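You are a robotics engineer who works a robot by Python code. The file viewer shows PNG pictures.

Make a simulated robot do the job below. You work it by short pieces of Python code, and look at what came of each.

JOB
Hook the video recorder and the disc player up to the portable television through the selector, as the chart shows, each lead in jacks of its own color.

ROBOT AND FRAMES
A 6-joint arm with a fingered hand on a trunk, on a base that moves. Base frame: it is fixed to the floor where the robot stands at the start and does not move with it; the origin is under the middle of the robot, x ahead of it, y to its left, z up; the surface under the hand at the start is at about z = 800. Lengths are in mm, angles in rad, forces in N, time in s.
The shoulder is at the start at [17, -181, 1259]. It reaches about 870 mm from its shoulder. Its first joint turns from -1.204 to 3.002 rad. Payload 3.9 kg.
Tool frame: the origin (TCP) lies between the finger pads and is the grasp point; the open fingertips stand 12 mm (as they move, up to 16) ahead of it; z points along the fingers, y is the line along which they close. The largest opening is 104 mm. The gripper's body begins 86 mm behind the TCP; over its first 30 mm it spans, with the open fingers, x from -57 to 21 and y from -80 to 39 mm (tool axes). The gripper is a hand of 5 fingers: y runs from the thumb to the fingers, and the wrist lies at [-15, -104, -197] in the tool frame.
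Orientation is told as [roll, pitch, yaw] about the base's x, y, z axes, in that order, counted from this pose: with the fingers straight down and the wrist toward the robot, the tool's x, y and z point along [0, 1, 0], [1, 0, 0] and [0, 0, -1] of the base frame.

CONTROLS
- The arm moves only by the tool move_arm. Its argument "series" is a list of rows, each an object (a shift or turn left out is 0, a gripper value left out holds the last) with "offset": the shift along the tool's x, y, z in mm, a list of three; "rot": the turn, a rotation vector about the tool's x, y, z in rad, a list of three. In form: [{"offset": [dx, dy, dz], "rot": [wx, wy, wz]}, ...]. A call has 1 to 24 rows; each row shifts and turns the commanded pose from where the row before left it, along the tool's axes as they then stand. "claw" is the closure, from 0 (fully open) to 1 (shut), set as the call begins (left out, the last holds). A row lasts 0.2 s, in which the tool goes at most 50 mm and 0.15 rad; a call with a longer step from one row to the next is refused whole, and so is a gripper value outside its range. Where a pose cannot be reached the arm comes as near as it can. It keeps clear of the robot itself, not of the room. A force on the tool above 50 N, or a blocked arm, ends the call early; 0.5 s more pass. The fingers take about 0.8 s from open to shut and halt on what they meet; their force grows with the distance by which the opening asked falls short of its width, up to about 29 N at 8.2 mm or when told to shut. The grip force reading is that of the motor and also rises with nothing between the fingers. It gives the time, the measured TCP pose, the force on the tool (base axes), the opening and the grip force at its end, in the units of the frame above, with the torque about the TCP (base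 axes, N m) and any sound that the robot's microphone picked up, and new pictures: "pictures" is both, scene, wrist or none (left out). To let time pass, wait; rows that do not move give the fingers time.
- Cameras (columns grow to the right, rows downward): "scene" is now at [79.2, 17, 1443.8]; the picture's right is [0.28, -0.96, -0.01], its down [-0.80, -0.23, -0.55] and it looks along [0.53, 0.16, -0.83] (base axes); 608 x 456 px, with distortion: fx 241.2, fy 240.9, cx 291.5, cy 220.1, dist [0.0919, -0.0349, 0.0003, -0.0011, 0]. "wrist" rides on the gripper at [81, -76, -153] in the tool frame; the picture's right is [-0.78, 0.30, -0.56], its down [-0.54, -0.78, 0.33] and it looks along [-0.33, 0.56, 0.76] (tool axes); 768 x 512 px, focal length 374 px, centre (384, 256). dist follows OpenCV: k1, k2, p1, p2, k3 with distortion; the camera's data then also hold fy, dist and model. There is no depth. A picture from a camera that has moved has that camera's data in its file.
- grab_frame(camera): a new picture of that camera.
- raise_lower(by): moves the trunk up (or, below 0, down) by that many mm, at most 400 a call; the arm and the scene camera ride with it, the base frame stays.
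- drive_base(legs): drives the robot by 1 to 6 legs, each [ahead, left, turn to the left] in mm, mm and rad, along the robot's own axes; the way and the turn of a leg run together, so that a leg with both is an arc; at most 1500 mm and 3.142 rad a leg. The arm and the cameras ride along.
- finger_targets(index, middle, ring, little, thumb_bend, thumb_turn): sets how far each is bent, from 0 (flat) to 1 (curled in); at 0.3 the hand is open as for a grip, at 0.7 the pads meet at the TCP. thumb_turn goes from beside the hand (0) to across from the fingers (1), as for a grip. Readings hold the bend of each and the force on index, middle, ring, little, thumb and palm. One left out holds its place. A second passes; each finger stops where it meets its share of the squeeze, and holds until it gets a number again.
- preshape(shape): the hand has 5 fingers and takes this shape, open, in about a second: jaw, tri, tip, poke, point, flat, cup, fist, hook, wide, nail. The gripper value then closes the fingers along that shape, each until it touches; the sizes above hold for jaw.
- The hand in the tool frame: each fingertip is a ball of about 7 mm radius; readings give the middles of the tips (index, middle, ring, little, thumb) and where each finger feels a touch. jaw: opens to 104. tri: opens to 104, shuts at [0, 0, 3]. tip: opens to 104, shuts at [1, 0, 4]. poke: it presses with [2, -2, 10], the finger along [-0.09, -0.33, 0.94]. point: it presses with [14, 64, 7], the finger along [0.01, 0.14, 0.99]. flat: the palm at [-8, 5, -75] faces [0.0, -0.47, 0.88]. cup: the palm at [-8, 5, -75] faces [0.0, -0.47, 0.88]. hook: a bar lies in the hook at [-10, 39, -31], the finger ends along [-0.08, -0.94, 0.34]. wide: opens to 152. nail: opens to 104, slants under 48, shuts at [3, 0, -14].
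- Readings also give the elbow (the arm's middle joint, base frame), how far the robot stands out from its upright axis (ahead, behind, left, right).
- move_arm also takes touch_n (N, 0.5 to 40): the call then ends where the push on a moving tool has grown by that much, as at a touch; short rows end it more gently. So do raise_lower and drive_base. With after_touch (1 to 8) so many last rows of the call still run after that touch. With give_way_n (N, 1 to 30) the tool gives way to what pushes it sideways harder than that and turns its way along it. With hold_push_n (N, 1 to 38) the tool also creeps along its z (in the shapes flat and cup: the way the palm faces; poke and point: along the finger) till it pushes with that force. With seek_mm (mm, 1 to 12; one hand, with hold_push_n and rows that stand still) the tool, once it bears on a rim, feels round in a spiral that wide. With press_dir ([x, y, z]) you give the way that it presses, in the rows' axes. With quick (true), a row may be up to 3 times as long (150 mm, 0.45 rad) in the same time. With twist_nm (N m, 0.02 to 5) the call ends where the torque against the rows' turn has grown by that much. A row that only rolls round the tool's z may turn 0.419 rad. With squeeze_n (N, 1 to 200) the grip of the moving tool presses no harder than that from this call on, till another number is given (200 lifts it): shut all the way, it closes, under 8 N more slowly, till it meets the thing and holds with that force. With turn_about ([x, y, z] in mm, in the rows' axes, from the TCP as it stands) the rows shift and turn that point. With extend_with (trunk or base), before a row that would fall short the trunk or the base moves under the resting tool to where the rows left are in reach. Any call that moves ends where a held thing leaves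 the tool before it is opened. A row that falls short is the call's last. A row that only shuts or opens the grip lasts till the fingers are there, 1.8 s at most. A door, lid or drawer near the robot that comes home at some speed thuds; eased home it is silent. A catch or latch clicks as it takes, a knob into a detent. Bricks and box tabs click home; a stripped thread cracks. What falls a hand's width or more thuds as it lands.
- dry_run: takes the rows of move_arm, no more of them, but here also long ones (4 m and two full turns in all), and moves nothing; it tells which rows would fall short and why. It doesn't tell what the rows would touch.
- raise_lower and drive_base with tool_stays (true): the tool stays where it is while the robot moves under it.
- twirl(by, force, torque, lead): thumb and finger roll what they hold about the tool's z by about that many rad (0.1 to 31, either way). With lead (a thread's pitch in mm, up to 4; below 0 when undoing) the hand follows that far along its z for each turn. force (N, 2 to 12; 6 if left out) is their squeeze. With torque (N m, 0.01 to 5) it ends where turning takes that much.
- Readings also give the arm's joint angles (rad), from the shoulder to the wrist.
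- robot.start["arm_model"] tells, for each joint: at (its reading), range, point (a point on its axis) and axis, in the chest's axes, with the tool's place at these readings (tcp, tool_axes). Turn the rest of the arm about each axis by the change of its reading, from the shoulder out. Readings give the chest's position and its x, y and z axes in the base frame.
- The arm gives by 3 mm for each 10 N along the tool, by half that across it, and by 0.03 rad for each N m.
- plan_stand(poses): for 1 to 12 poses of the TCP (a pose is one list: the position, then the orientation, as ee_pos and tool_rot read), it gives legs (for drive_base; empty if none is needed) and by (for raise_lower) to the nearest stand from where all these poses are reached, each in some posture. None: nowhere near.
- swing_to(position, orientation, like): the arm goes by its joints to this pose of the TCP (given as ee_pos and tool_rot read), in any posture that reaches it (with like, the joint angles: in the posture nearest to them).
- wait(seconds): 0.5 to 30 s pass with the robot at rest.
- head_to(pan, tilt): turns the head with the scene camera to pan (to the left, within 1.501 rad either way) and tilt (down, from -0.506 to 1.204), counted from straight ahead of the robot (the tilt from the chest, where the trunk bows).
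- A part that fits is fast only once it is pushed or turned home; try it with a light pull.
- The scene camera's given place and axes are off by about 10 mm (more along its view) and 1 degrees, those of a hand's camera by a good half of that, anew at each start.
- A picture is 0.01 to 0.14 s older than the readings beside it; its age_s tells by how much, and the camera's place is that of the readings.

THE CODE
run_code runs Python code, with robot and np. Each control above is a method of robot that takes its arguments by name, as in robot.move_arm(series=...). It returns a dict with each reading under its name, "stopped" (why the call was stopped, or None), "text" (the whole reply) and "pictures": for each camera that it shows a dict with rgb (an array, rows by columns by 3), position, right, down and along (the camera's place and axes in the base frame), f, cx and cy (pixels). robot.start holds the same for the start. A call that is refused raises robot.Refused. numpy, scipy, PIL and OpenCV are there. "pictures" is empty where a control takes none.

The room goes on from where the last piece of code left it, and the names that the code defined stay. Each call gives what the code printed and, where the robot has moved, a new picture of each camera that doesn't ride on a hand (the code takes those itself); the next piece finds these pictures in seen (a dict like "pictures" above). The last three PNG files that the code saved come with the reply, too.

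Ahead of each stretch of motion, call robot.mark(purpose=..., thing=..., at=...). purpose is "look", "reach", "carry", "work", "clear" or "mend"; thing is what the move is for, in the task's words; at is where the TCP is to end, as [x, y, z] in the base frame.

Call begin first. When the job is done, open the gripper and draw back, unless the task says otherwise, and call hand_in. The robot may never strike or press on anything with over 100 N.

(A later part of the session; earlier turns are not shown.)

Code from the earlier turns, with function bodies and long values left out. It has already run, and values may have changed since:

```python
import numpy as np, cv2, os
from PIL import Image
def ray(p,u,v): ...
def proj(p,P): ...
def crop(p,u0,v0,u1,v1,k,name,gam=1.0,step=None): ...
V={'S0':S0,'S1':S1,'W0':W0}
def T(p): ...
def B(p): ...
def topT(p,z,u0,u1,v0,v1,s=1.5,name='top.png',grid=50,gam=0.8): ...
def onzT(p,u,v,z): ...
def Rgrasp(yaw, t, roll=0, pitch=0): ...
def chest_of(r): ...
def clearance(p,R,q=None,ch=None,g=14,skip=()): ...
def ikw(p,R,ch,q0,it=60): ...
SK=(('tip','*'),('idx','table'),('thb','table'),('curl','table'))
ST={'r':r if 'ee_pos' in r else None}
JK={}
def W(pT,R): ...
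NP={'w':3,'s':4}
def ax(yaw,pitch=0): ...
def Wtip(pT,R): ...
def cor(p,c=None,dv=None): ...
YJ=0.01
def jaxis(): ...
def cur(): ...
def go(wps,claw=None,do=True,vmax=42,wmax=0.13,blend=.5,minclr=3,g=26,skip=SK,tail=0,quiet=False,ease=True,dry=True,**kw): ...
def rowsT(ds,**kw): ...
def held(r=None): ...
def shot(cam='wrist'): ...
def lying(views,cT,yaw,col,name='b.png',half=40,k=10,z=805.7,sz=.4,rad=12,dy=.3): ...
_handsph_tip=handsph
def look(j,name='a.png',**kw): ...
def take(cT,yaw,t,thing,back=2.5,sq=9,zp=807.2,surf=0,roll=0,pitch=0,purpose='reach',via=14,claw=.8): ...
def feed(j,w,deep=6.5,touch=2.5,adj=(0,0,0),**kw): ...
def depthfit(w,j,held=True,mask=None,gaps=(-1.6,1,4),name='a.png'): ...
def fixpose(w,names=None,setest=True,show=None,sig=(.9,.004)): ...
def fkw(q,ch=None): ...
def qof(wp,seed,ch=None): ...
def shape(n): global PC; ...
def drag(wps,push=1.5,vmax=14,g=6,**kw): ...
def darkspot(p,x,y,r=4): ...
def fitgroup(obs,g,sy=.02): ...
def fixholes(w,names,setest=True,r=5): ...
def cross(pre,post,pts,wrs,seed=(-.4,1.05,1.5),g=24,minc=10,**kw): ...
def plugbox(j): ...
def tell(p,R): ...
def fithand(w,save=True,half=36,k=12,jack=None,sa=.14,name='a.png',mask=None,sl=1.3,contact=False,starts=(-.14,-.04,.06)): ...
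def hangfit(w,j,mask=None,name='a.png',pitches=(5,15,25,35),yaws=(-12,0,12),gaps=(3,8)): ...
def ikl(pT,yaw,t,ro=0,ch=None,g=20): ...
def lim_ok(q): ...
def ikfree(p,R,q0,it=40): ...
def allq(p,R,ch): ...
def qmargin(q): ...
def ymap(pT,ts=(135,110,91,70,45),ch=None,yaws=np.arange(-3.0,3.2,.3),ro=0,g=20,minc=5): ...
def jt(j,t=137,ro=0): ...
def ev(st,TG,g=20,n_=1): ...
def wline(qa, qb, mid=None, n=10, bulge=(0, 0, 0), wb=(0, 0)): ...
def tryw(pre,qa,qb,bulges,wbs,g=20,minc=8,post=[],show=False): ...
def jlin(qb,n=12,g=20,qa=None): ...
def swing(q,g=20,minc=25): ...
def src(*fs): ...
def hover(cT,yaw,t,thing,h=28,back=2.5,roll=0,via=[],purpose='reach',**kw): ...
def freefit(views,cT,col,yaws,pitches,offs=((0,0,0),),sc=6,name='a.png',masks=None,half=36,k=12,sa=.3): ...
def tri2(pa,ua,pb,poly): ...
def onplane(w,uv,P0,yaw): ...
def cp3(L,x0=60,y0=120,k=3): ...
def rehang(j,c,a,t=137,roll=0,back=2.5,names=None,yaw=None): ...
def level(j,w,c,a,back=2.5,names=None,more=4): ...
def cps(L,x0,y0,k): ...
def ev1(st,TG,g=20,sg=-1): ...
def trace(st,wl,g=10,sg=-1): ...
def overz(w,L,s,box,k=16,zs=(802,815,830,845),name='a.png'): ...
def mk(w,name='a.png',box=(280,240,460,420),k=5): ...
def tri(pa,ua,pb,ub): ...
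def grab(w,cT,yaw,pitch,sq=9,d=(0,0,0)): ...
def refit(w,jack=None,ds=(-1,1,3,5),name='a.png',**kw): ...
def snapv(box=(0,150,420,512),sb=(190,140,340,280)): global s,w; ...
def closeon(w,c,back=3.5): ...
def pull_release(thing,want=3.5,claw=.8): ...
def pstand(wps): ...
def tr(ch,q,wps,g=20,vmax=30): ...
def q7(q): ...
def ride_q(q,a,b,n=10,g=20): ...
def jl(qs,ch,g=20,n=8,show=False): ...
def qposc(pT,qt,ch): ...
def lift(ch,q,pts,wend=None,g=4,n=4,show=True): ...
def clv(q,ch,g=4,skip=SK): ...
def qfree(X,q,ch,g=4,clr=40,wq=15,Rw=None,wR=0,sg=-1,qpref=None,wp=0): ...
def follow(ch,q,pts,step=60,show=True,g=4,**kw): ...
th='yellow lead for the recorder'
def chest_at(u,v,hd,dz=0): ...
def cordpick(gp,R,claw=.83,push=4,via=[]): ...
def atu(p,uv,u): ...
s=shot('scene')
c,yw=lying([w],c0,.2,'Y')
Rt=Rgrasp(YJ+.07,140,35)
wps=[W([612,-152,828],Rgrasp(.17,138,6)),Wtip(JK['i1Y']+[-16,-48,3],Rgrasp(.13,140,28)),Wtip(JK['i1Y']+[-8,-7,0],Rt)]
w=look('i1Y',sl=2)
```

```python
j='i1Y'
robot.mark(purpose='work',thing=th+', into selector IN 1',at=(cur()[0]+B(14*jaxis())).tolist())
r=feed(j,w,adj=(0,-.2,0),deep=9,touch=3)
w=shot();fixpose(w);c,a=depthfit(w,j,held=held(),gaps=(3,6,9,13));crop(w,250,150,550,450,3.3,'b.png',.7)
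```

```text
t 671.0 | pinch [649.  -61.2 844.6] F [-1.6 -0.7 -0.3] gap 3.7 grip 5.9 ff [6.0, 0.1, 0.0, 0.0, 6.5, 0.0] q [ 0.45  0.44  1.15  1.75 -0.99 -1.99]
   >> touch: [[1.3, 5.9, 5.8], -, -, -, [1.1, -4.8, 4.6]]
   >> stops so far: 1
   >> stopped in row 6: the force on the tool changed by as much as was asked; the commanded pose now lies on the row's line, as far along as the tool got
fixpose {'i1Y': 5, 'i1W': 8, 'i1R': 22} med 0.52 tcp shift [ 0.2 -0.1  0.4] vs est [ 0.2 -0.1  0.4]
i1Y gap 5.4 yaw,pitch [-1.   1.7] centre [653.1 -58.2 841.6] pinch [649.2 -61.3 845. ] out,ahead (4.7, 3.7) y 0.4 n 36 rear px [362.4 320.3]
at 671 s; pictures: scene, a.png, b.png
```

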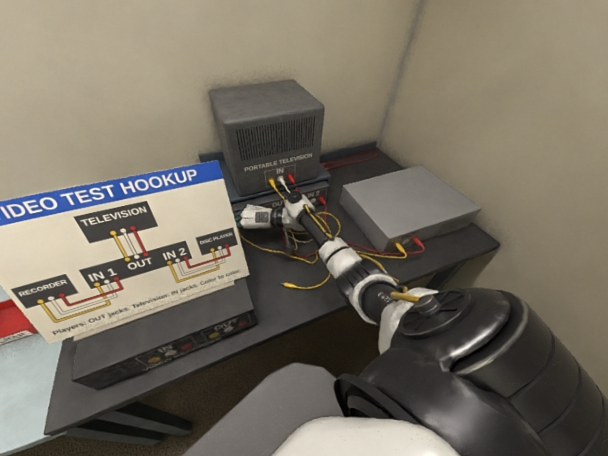

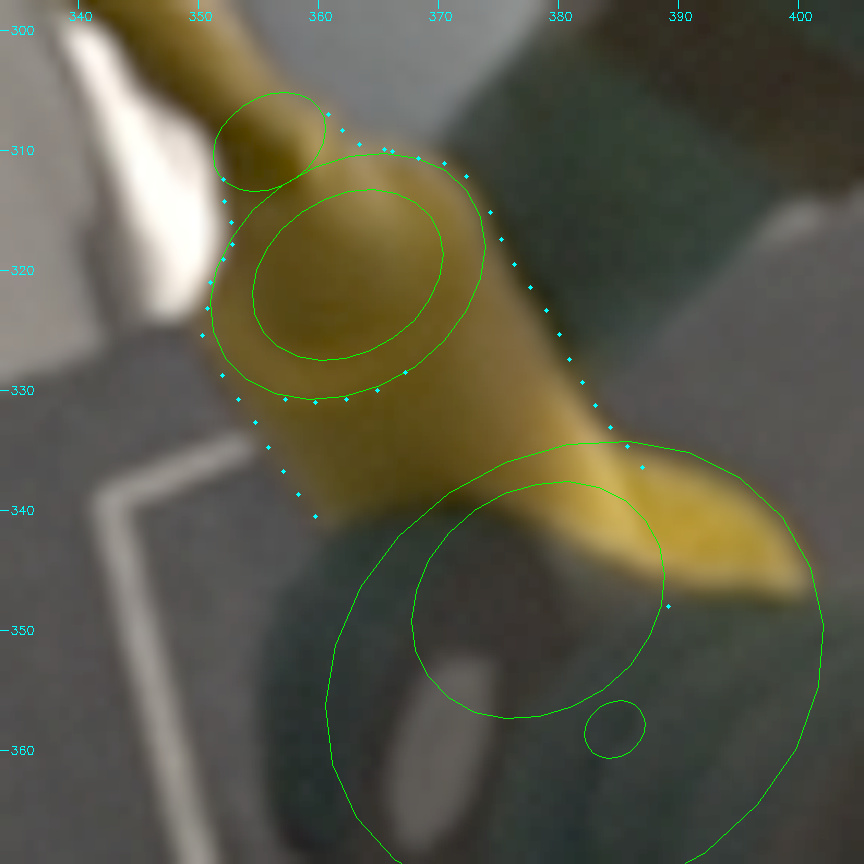

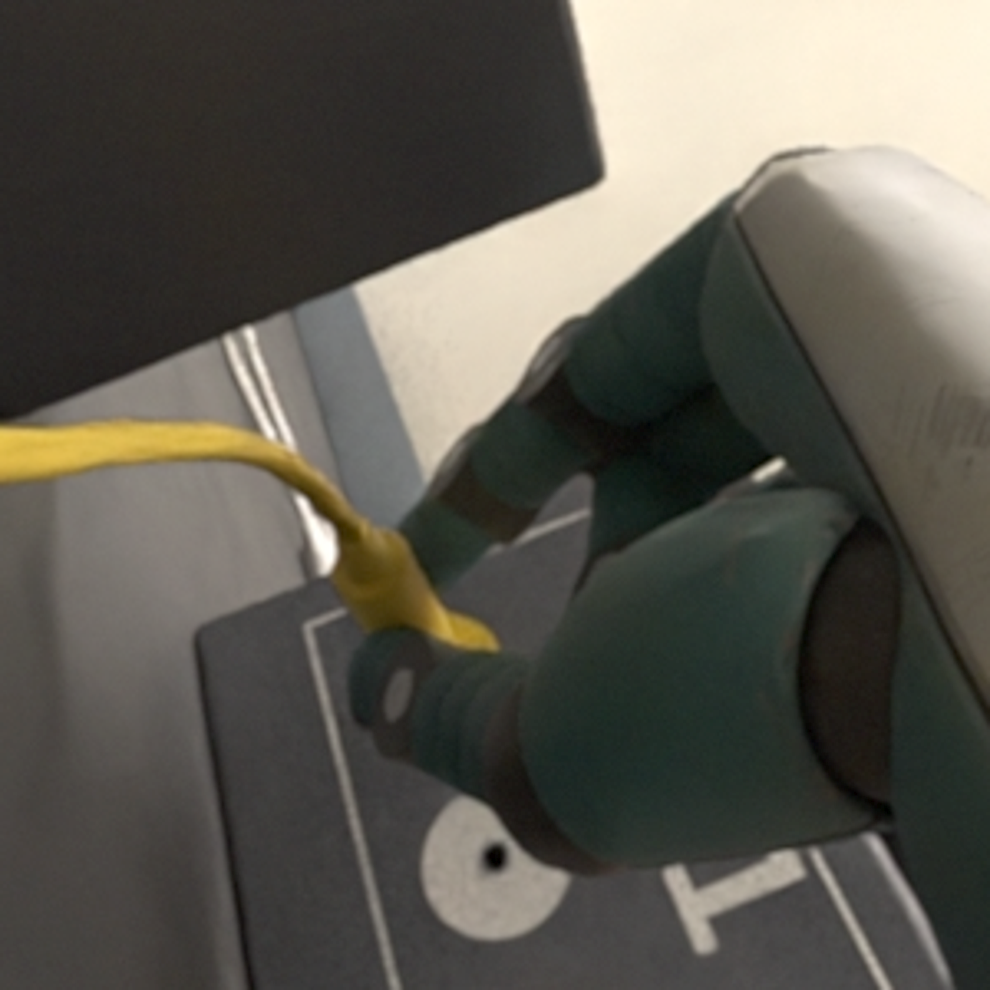

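```python
w,c,a=rehang(j,c,a,t=137,roll=33,back=3.5,yaw=YJ+.05)
```

```text
t 672.9 | pinch [649.2 -57.8 840.7] F [-0.3 -0.   0.2] gap 16.4 grip 0.1 ff [0.0, 0.1, 0.0, 0.1, 0.0, 0.0] q [ 0.41  0.42  1.22  1.71 -0.91 -1.99]
   >> stops so far: 1
fixpose {'i1Y': 7, 'i1W': 9, 'i1R': 18} med 0.73 tcp shift [0.1 0.6 0.2] vs est [-0.2  0.9 -0.1]
10.9 gap 7.6 yaw,pitch [-2.   7.1] [651.1 -57.4 839.2]
10.5 gap 9.0 yaw,pitch [-1.2  6.3] [649.6 -57.7 839.6]
9.5 gap 7.9 yaw,pitch [-1.9  0.2] [650.6 -57.6 842. ]
9.1 gap 8.0 yaw,pitch [-1.4  0.2] [650.5 -57.5 841.9]
at 673 s; pictures: scene, a.png
```

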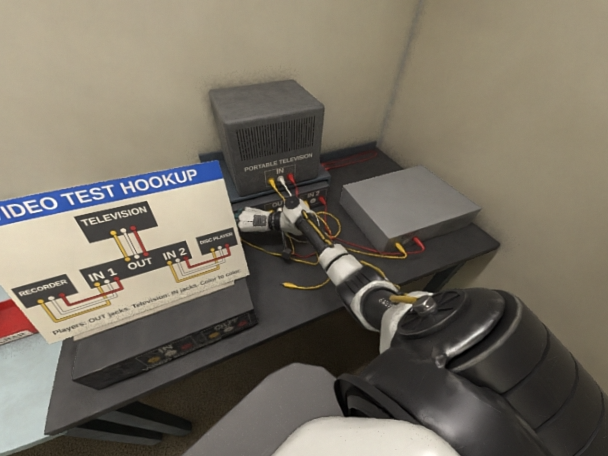

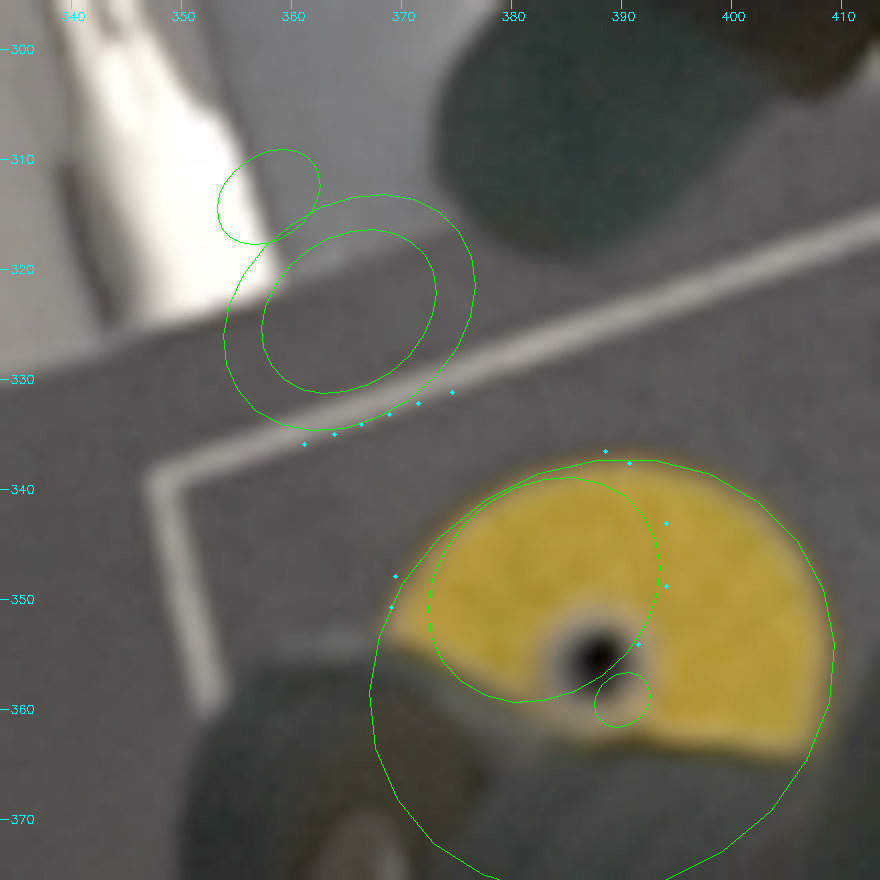

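```python
snapv((0,0,768,512),(200,170,360,320))
```

```text
at 673 s; pictures: a.png, b.png
```

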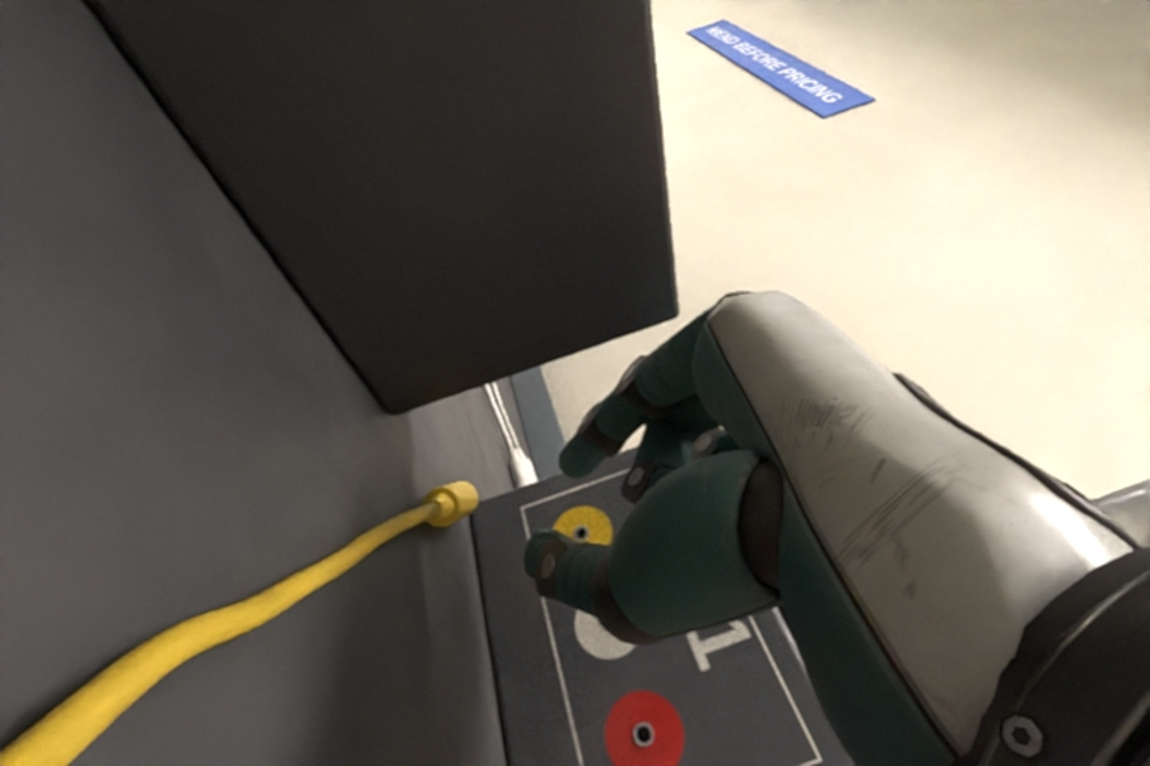

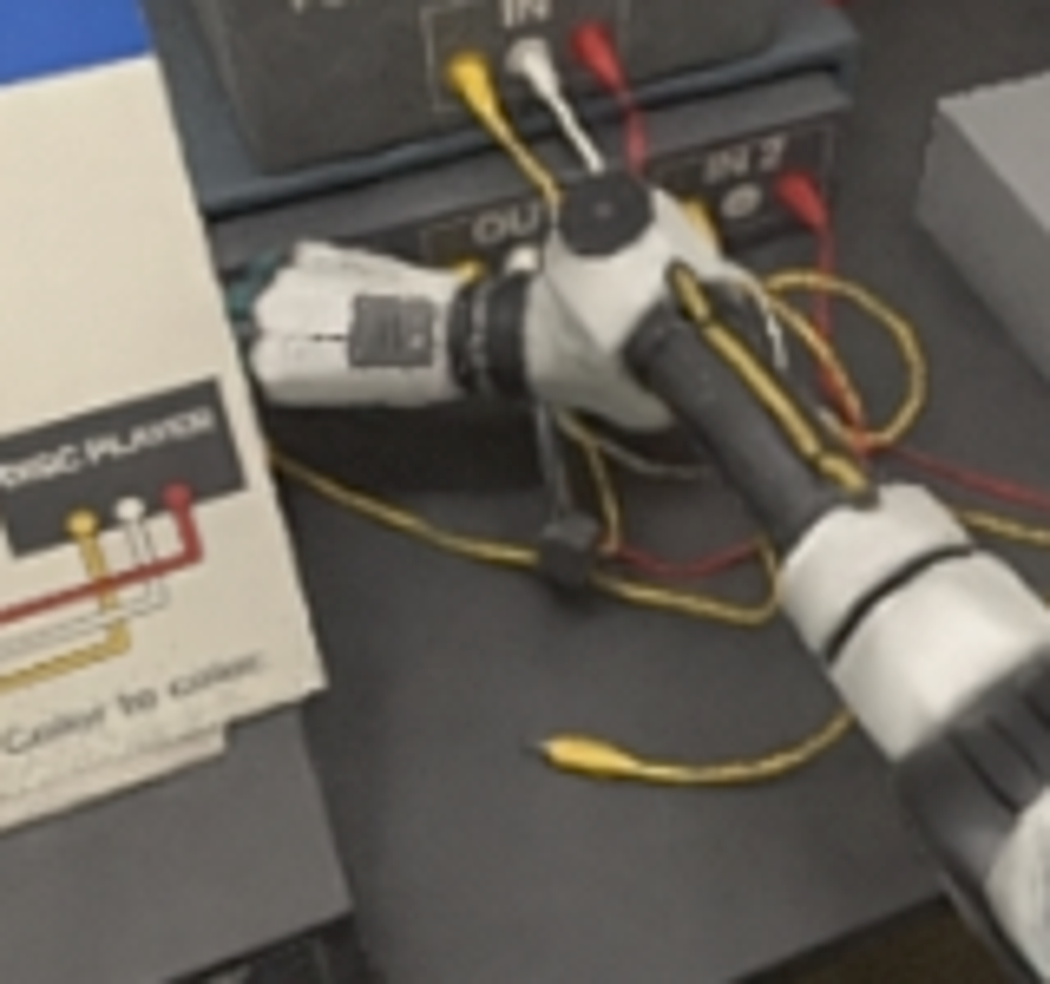

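```python
fixpose(w,names=['i1Y','i1W','i1R'])
c0=onzT(w,452/1.497,503/1.497,806);print(c0, [onzT(w,x/1.497,y/1.497,801.5).round(0) for x,y in [(400,522),(330,570),(250,612),(160,655),(60,720)]])
c,yw=lying([w],c0,.6,'Y',half=25,k=14)
_=topT(s,806,240,720,-420,100,2,'a.png')
```

```text
fixpose {'i1Y': 7, 'i1W': 9, 'i1R': 19} med 0.65 tcp shift [0.  0.6 0.3] vs est [0.  0.6 0.3]
[636.172 -52.606 806.   ] [array([604., -77., 802.]), array([ 572., -106.,  802.]), array([ 552., -121.,  802.]), array([ 539., -131.,  802.]), array([ 530., -140.,  802.])]
lying [635.8 -52.3 805.9] yaw 0.669 pitch 0.025 n [46]
at 673 s; pictures: b.png, a.png
```

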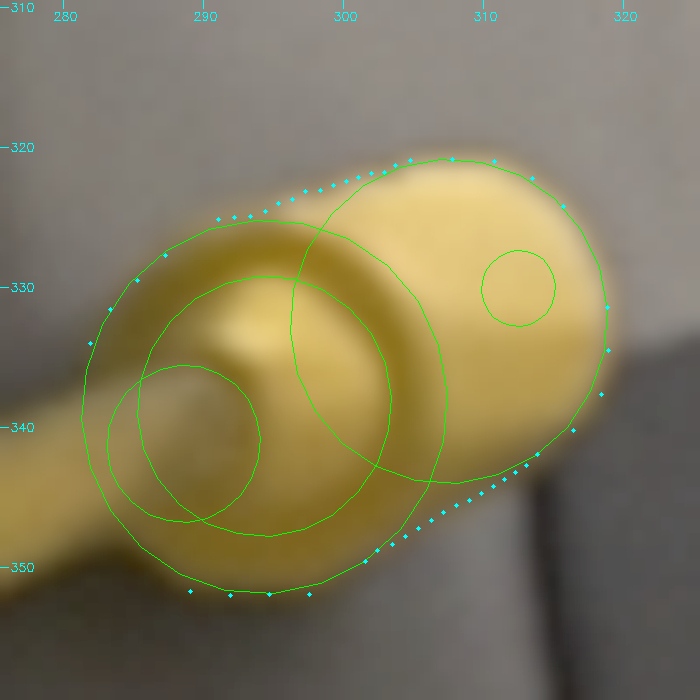

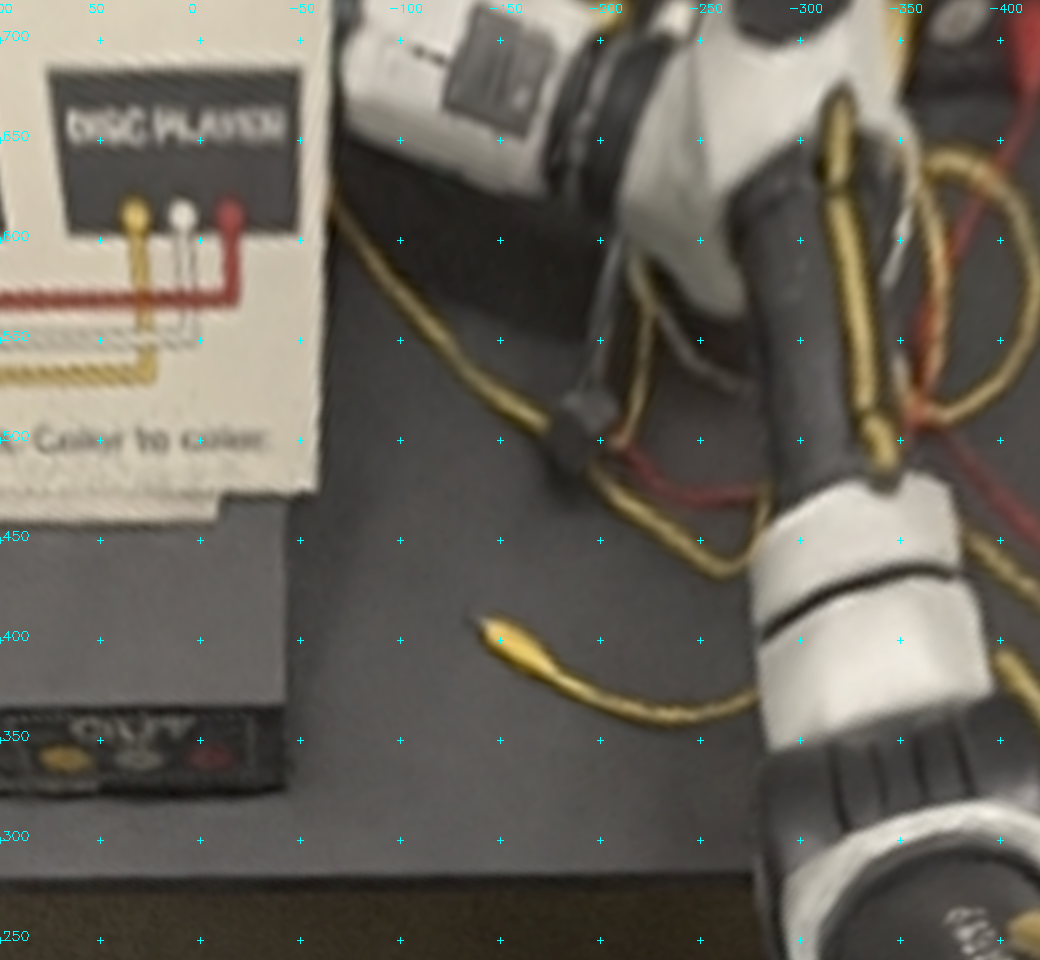

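```python
ch=chest_of(ST['r'])
for t in (125,131,137,144):
  for roll in (0,6,12,18):
    for dy in (0,.15):
        R=Rgrasp(yw+dy,t,roll);gp=c-2.5*ax(yw);gp[2]=807.5;p,R=W(gp,R);q=qof((p,R),ST['r']['joint angles'])
        print(t,roll,dy,[x for x in clearance(p,R,q,ch,20,SK) if x[:][1:]!=('tip','table')][:4],q[[0,1,3,4,5,6]].round(2), np.linalg.norm(fkw(q)[0]-p).round(1))
```

```text
125 0 0 [(-12.0, 'curl', 'rec'), (5.0, 'cam', 'table'), (30.0, 'thb', 'sel'), (37.0, 'flange', 'p_oY')] [ 0.6   0.37  0.98  1.38 -1.35 -2.61] 0.1
125 0 0.15 [(-9.0, 'curl', 'rec'), (5.0, 'cam', 'table'), (14.0, 'hub', 'p_tvY'), (17.0, 'hub', 'p_tvW')] [ 0.8   0.35  0.63  1.35 -1.49 -2.85] 0.1
125 6 0 [(-10.0, 'curl', 'rec'), (-4.0, 'cam', 'table'), (27.0, 'flange', 'p_oY'), (29.0, 'thb', 'sel')] [ 0.67  0.38  0.82  1.47 -1.39 -2.66] 0.1
Traceback (most recent call last):
  File "code402", line 5, in <module>
    R=Rgrasp(yw+dy,t,roll);gp=c-2.5*ax(yw);gp[2]=807.5;p,R=W(gp,R);q=qof((p,R),ST['r']['joint angles'])
                                                                     ~~~^^^^^^^^^^^^^^^^^^^^^^^^^^^^^^^
  File "code134", line 6, in qof
    q,e=ikw(*wp,ch or chest_of(ST['r']),s,it=150);assert e<1.5,('ik',e);return q
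                                                         ^^^^^
AssertionError: ('ik', np.float64(8.137765041886556))
at 673 s; pictures: none, as the robot has not moved
```

```python
def clr_hand(gp,yaw,t,roll,g=20):
    R=Rgrasp(yaw,t,roll);p,R=W(gp,R);return [x for x in clearance(p,R,None,None,g,SK) if x[1:]!=('tip','table')]
gp=c-2.5*ax(yw);gp[2]=807.5
res=[]
for t in range(110,165,5):
  for roll in range(-10,45,5):
    for dy in (-.15,0,.15,.3):
        cl=clr_hand(gp,yw+dy,t,roll);res.append((cl[0][0],t,roll,dy,cl[:3]))
res.sort(key=lambda r:-r[0])
for r_ in res[:25]: print(r_)
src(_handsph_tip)
```

```text
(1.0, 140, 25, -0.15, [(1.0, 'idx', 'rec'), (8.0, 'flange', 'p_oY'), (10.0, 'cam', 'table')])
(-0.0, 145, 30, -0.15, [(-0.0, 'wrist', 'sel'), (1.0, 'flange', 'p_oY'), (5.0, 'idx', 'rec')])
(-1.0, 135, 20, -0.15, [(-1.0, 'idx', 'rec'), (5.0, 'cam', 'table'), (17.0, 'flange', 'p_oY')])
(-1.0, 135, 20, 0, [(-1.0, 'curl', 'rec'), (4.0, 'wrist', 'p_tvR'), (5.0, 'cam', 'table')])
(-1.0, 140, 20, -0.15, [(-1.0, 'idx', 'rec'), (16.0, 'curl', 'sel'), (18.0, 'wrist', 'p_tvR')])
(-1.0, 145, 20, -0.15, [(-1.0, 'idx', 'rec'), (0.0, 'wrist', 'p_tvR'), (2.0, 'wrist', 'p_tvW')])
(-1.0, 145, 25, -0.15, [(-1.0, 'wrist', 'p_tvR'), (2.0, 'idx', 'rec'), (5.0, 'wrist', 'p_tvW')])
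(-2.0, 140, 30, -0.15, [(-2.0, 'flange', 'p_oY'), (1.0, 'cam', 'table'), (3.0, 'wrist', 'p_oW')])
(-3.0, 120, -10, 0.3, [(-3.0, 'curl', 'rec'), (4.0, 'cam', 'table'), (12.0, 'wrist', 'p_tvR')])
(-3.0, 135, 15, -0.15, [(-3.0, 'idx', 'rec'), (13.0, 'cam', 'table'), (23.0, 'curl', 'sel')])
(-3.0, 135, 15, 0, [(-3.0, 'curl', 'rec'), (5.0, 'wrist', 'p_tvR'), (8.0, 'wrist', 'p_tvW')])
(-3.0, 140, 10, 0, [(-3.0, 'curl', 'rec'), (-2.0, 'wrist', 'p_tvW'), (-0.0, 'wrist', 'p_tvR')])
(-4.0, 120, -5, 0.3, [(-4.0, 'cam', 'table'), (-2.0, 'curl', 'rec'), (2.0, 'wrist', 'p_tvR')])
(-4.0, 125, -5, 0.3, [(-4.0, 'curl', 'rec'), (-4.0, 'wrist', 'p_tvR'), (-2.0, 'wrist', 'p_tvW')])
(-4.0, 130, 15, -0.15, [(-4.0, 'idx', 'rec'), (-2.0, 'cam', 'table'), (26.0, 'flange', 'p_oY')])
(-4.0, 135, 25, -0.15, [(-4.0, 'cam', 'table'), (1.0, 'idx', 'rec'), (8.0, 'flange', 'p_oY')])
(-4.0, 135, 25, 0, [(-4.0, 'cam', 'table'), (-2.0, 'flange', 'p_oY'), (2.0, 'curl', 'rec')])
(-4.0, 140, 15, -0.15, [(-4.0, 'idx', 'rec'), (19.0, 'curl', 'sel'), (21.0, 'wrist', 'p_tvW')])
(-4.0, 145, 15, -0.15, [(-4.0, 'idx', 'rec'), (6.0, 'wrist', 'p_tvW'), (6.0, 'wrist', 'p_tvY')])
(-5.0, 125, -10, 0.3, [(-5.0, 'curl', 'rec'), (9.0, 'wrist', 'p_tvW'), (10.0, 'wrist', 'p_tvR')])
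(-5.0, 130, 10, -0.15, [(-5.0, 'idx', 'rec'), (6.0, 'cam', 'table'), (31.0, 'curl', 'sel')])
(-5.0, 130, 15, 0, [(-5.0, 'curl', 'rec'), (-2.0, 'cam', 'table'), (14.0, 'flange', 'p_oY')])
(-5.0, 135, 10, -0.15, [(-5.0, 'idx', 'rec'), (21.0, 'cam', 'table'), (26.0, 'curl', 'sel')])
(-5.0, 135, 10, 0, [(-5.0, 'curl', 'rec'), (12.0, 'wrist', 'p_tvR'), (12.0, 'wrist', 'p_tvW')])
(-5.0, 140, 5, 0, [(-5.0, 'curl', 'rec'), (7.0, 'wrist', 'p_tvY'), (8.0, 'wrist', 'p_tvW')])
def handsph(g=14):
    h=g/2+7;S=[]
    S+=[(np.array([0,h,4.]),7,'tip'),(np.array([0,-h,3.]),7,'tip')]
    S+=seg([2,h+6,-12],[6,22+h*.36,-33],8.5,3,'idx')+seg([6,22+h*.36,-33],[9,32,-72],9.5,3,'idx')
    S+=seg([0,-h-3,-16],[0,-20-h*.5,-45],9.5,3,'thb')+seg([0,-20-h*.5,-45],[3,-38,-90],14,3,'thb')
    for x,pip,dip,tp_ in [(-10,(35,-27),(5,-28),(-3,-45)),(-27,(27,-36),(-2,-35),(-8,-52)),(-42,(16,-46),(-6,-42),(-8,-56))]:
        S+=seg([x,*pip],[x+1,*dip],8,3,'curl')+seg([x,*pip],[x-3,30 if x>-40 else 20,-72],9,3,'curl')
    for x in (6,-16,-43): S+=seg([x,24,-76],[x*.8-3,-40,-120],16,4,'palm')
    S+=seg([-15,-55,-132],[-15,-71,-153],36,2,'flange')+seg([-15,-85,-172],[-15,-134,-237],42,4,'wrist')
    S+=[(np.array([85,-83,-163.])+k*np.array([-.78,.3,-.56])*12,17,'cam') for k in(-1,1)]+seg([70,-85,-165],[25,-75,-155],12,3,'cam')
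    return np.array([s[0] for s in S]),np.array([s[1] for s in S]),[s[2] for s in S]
at 673 s; pictures: none, as the robot has not moved
```

```python
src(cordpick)
wps=[W([628,-85,850],Rgrasp(YJ+.08,138,30)),W([570,-135,885],Rgrasp(.05,138,8)),W([455,-190,905],Rgrasp(-.2,128,-12))]
ps=go(wps,do=False,g=20,vmax=30)
```

```text
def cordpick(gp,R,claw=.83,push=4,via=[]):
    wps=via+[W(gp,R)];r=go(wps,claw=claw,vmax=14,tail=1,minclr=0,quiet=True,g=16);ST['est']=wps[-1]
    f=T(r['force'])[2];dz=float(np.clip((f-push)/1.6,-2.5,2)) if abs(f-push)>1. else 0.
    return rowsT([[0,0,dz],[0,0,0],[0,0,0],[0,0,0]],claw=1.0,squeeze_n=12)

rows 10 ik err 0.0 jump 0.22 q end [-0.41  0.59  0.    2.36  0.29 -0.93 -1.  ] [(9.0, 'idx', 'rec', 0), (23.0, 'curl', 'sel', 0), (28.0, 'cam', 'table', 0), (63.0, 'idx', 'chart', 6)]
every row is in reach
at 673 s; pictures: scene
```

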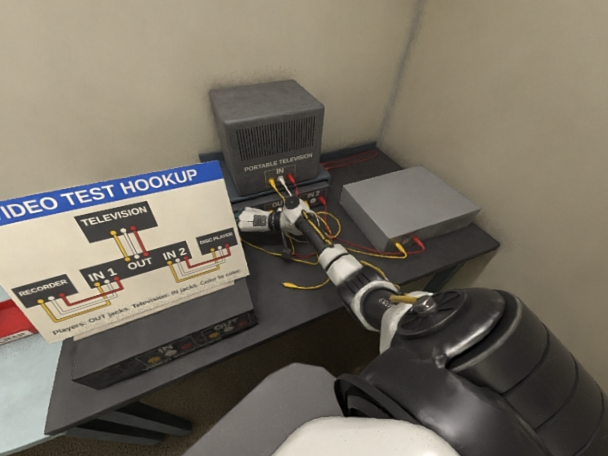

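```python
wps=[W([628,-85,850],Rgrasp(YJ+.08,138,30)),W([570,-135,885],Rgrasp(.05,138,8)),W([460,-200,915],Rgrasp(.1,120,-15))]
robot.mark(purpose='mend',thing=th+', dropped plug',at=wps[-1][0].tolist())
r=go(wps,g=20,vmax=30,claw=.78)
snapv((0,0,768,512),(230,180,390,330))
```

```text
rows 11 ik err 1.2 jump 0.56 q end [-0.76  1.24  0.    2.15 -0.26 -0.22 -0.24] [(8.0, 'idx', 'rec', 0), (22.0, 'curl', 'sel', 0), (27.0, 'cam', 'table', 0), (69.0, 'thb', 'p_oY', 3)]
t 675.9 | pinch [ 458.4 -200.9  914. ] F [-0.   0.6  0.7] gap 25.0 grip 0.0 ff [0.0, 0.1, 0.0, 0.0, 0.1, 0.0] q [-0.77  1.25  2.17 -0.26 -0.23 -0.23]
   >> stops so far: 1
at 676 s; pictures: scene, a.png, b.png
```

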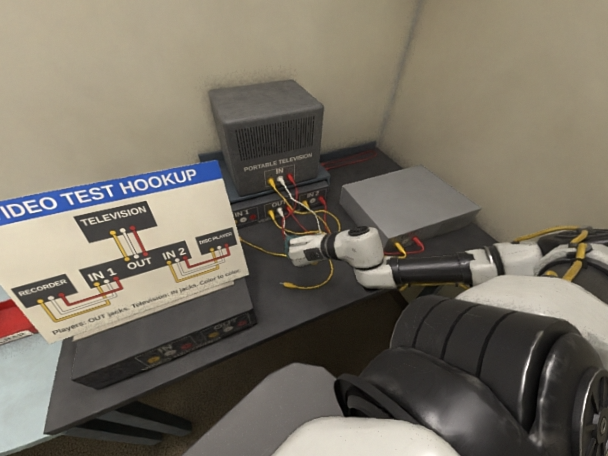

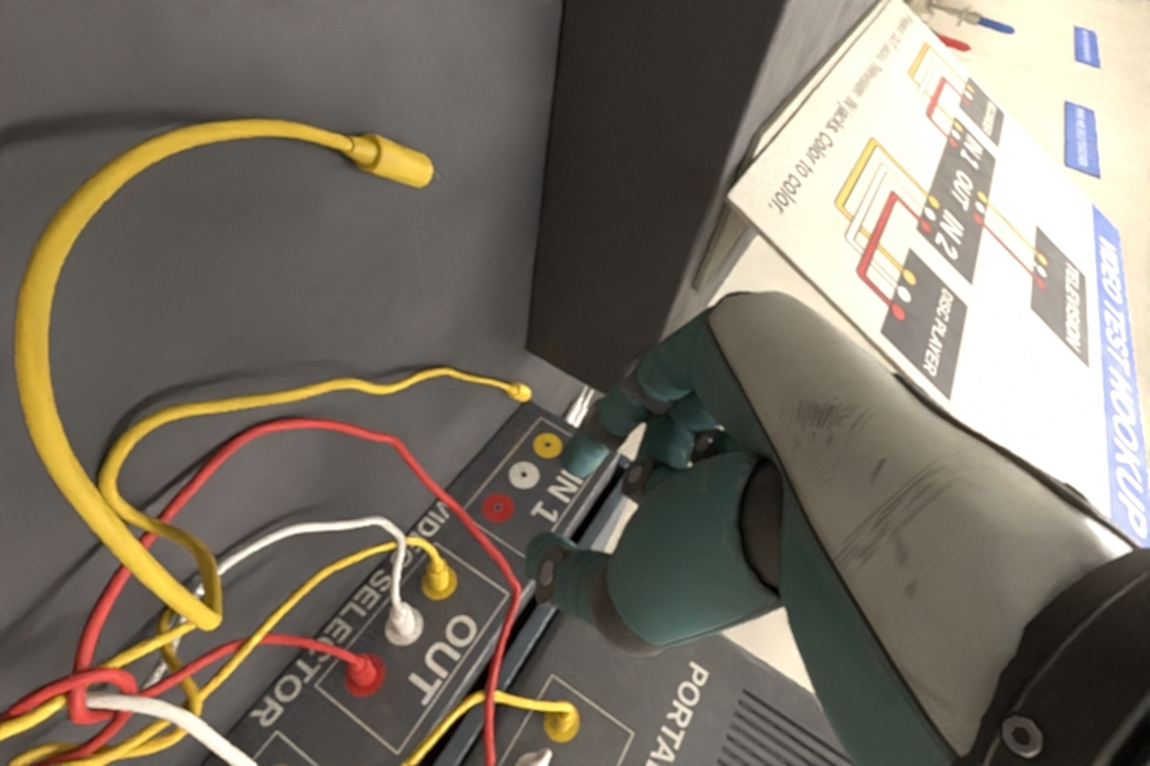

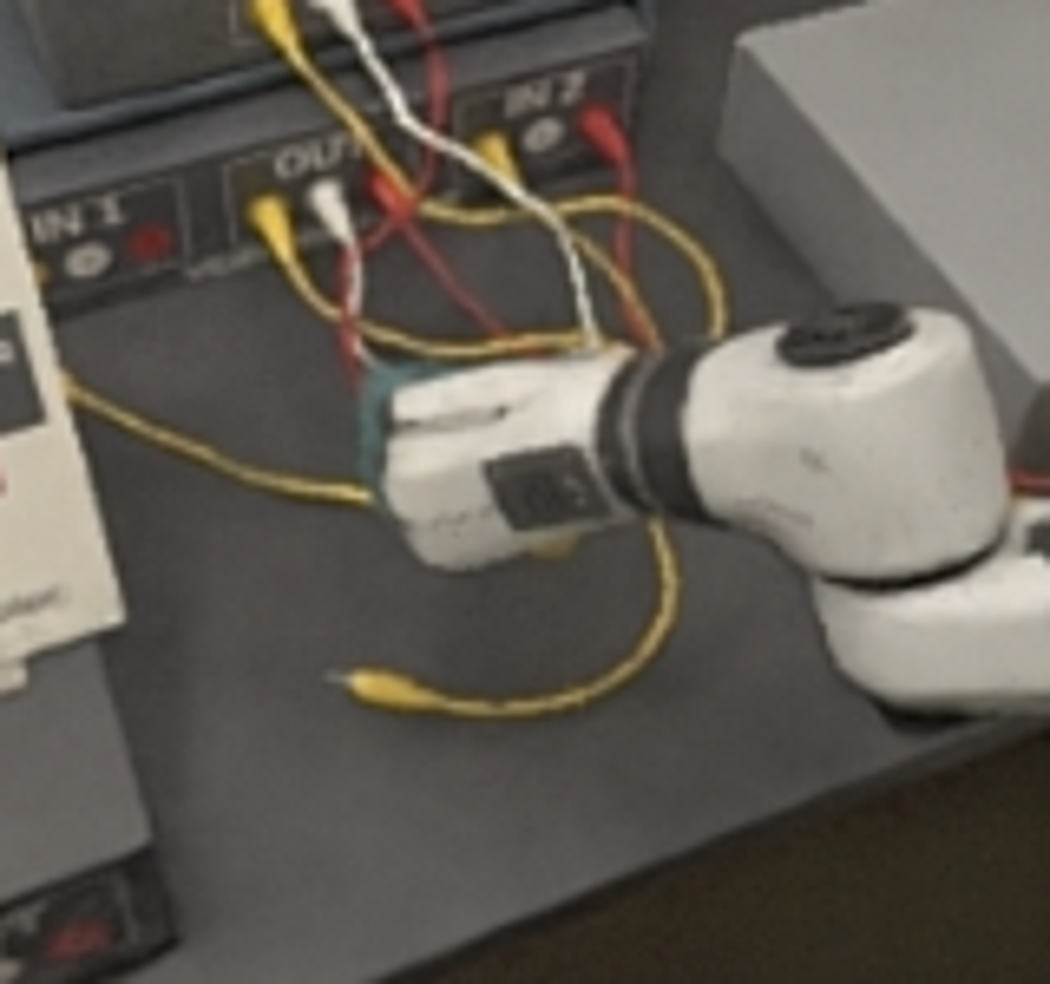

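```python
k=1.497;ks=6.5625
poly=[(230+x/ks,180+y/ks) for x,y in [(440,704),(510,711),(570,700),(620,673),(660,630),(672,580),(660,525),(640,470),(600,420)]]
tri2(w,[(x/k,y/k) for x,y in [(330,137),(250,127),(170,145),(100,187),(50,260),(32,350),(50,440),(100,520),(150,575),(205,617)]],s,poly)
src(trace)
```

```text
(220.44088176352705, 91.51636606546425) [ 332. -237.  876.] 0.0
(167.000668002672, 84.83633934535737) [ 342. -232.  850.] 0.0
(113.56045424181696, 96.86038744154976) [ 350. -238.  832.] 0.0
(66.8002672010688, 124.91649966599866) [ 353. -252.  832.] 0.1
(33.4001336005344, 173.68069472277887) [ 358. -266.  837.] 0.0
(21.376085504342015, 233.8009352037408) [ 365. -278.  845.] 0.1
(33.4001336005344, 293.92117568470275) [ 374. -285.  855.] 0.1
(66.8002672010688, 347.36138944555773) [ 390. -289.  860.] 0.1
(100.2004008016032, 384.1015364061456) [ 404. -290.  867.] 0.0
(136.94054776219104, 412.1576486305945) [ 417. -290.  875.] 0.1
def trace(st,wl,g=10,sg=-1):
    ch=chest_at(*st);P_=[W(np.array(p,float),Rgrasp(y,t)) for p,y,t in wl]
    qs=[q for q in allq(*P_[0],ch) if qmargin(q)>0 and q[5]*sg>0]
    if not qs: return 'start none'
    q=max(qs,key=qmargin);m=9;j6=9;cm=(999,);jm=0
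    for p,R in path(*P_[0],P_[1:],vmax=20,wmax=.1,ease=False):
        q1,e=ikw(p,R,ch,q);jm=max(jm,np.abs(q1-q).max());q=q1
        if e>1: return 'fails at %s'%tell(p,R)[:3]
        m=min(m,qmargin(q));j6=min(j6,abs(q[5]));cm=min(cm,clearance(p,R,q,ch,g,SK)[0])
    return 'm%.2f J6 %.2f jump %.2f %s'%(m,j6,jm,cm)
at 676 s; pictures: none, as the robot has not moved
```

```python
ch=chest_of(ST['r']);q0=np.array([.5,.4,0,1.2,1.3,-1.2,-2.3])
for (u,v,y) in [(585,-89,.5),(570,-100,.55),(558,-114,.67),(550,-112,.55),(530,-125,.6)]:
    for t,roll in [(137,0),(137,8)]:
        R=Rgrasp(y,t,roll);p,R=W([u,v,807.5],R);q,e=ikw(p,R,ch,q0,it=150)
        print(u,v,y,t,roll,round(e,1),q[[0,1,3,4,5,6]].round(2),[x for x in clearance(p,R,q,ch,20,SK) if x[1:]!=('tip','table')][:3],T(p+R@[-15,-104,-197]).round(0))
print([onzT(w,x/k,y/k,802).round(0) for x,y in [(500,386),(440,372),(385,388),(340,385),(250,400),(170,415),(120,447),(105,487),(130,518)]])
s_prev=V['S%d'%(NP['s']-2)]
crop(w,0,220,300,480,3.6,'a.png',.8,step=20)
```

```text
585 -89 0.5 137 0 0.0 [ 0.36  0.42  1.41  1.25 -1.31 -2.13] [(12.0, 'curl', 'rec'), (43.0, 'cam', 'table'), (72.0, 'thb', 'p_oY')] [ 524. -241.  965.]
585 -89 0.5 137 8 0.0 [ 0.4   0.46  1.29  1.43 -1.33 -2.18] [(16.0, 'curl', 'rec'), (31.0, 'cam', 'table'), (67.0, 'thb', 'p_oY')] [ 534. -259.  949.]
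570 -100 0.55 137 0 0.0 [ 0.32  0.47  1.44  1.31 -1.34 -2.16] [(24.0, 'curl', 'rec'), (43.0, 'cam', 'table'), (76.0, 'thb', 'p_oY')] [ 517. -255.  965.]
570 -100 0.55 137 8 0.0 [ 0.37  0.5   1.31  1.48 -1.36 -2.21] [(28.0, 'curl', 'rec'), (31.0, 'cam', 'table'), (71.0, 'thb', 'p_oY')] [ 528. -272.  949.]
558 -114 0.67 137 0 0.0 [ 0.34  0.51  1.39  1.4  -1.44 -2.28] [(42.0, 'curl', 'rec'), (43.0, 'cam', 'table'), (75.0, 'thb', 'p_oY')] [ 524. -274.  965.]
558 -114 0.67 137 8 0.0 [ 0.4   0.52  1.24  1.53 -1.49 -2.31] [(31.0, 'cam', 'table'), (46.0, 'curl', 'rec'), (71.0, 'thb', 'p_oY')] [ 537. -290.  949.]
550 -112 0.55 137 0 0.0 [ 0.24  0.52  1.53  1.36 -1.31 -2.14] [(36.0, 'curl', 'rec'), (43.0, 'cam', 'table'), (89.0, 'thb', 'p_oY')] [ 497. -267.  965.]
550 -112 0.55 137 8 0.0 [ 0.28  0.55  1.41  1.53 -1.33 -2.18] [(31.0, 'cam', 'table'), (40.0, 'curl', 'rec'), (85.0, 'thb', 'p_oY')] [ 508. -284.  949.]
530 -125 0.6 137 0 0.0 [ 0.18  0.58  1.57  1.44 -1.32 -2.17] [(43.0, 'cam', 'table'), (51.0, 'curl', 'rec'), (85.0, 'palm', 'chart')] [ 485. -282.  965.]
530 -125 0.6 137 8 0.0 [ 0.23  0.6   1.44  1.6  -1.36 -2.22] [(31.0, 'cam', 'table'), (55.0, 'curl', 'rec'), (95.0, 'palm', 'chart')] [ 496. -299.  949.]
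[array([612., -74., 802.]), array([ 537., -136.,  802.]), array([ 512., -175.,  802.]), array([ 487., -198.,  802.]), array([ 460., -234.,  802.]), array([ 443., -257.,  802.]), array([ 443., -272.,  802.]), array([ 453., -282.,  802.]), array([ 471., -283.,  802.])]
at 676 s; pictures: a.png
```

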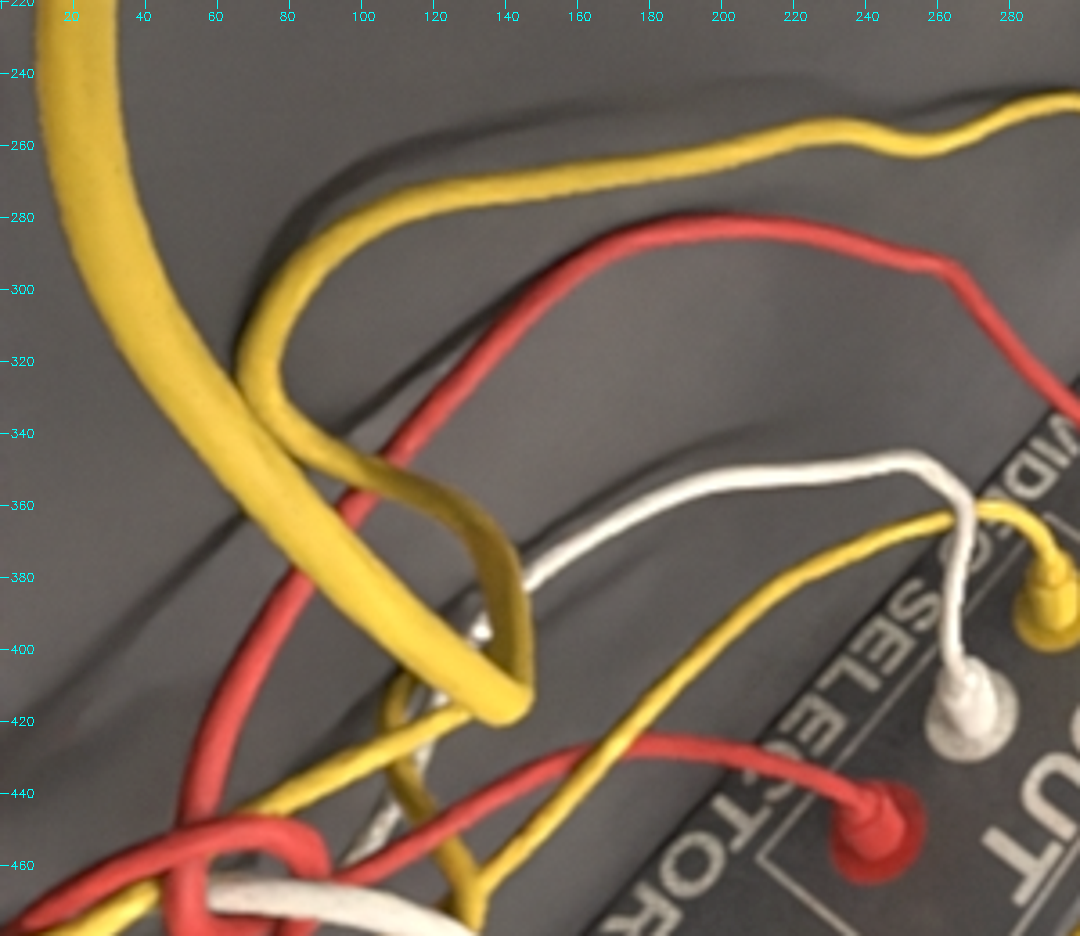

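```python
poly=[(200+x/ks,170+y/ks) for x,y in [(280,462),(350,500),(430,535),(490,552),(540,560),(600,582),(680,602),(740,616),(765,612),(776,595),(770,560),(762,540)]]
tri2(w,[(200,264),(170,269),(140,272),(115,277),(90,292),(75,312),(72,330),(85,343),(110,354),(130,366),(140,390)],s_prev,poly)
poly=[(230+x/ks,180+y/ks) for x,y in [(70,390),(150,430),(220,465),(280,485),(370,497),(430,510),(490,530),(530,548),(555,552),(572,542)]]
print();tri2(w,[(290,249),(257,260),(230,255),(200,264),(170,269),(140,272),(115,277),(90,292),(75,312)],s,poly)
print(T(cor(w)['position']))
```

```text
(200, 264) [ 412. -241.  849.] 0.0
(170, 269) [ 418. -247.  838.] 0.0
(140, 272) [ 426. -253.  823.] 0.0
(115, 277) [ 431. -259.  813.] 0.0
(90, 292) [ 436. -269.  808.] 0.0
(75, 312) [ 446. -277.  804.] 0.0
(72, 330) [ 459. -282.  799.] 0.0
(85, 343) [ 466. -283.  805.] 0.0
(110, 354) [ 467. -280.  817.] 0.3
(130, 366) [ 461. -279.  833.] 1.9
(140, 390) [ 458. -284.  847.] 5.1

(290, 249) [ 499. -161.  822.] 0.0
(257, 260) [ 393. -236.  877.] 0.0
(230, 255) [ 409. -232.  857.] 0.4
(200, 264) [ 406. -243.  854.] 0.0
(170, 269) [ 413. -249.  842.] 0.0
(140, 272) [ 421. -254.  827.] 0.0
(115, 277) [ 428. -260.  816.] 0.0
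(90, 292) [ 433. -269.  810.] 0.3
(75, 312) [ 442. -277.  807.] 2.9
[ 285.639 -289.638  943.629]
at 676 s; pictures: none, as the robot has not moved
```

```python
cw=cor(w);cs=cor(s_prev);cs2=cor(s)
shad=np.array([(68,318),(72,300),(83,277),(111,259),(153,250),(194,243),(222,242),(250,250),(278,248),(300,247)],float);ts=np.linspace(0,len(shad)-1,300);SH=np.c_[np.interp(ts,range(len(shad)),shad[:,0]),np.interp(ts,range(len(shad)),shad[:,1])]
im=crop(s_prev,230,220,340,300,9,None,.8)
for px in [(290,249),(275,254),(257,260),(230,255),(200,264),(170,269),(140,272),(115,277),(90,292),(75,312)]:
    o,d=ray(cw,*px);X=o+d*np.arange(100,420,.5)[:,None];X=X[X[:,2]>801];F=X.copy();F[:,2]=799.5
    D=np.linalg.norm(proj(cw,F)[:,None]-SH[None],axis=2).min(1);i=D.argmin();z=(X[i]-cw['position'])@cw['along']
    print(px,T(X[i]).round(0),D[i].round(1),'px per 4mm',round(4*374/z,1))
    uv=proj(cs,X[i][None])[0];cv2.circle(im,(int((uv[0]-230+.5)*9),int((uv[1]-220+.5)*9)),3,(0,255,255),-1)
Image.fromarray(im).save('a.png')
```

```text
(290, 249) [ 533. -141.  802.] 0.2 px per 4mm 4.8
(275, 254) [ 514. -163.  808.] 0.2 px per 4mm 5.3
(257, 260) [ 486. -189.  819.] 0.2 px per 4mm 6.2
(230, 255) [ 468. -205.  815.] 0.2 px per 4mm 6.8
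(200, 264) [ 453. -225.  819.] 0.3 px per 4mm 7.6
(170, 269) [ 444. -239.  817.] 0.5 px per 4mm 8.3
(140, 272) [ 438. -250.  813.] 0.4 px per 4mm 8.8
(115, 277) [ 435. -258.  809.] 0.4 px per 4mm 9.1
(90, 292) [ 438. -269.  806.] 0.2 px per 4mm 9.3
(75, 312) [ 447. -277.  803.] 0.2 px per 4mm 9.1
at 676 s; pictures: a.png
```

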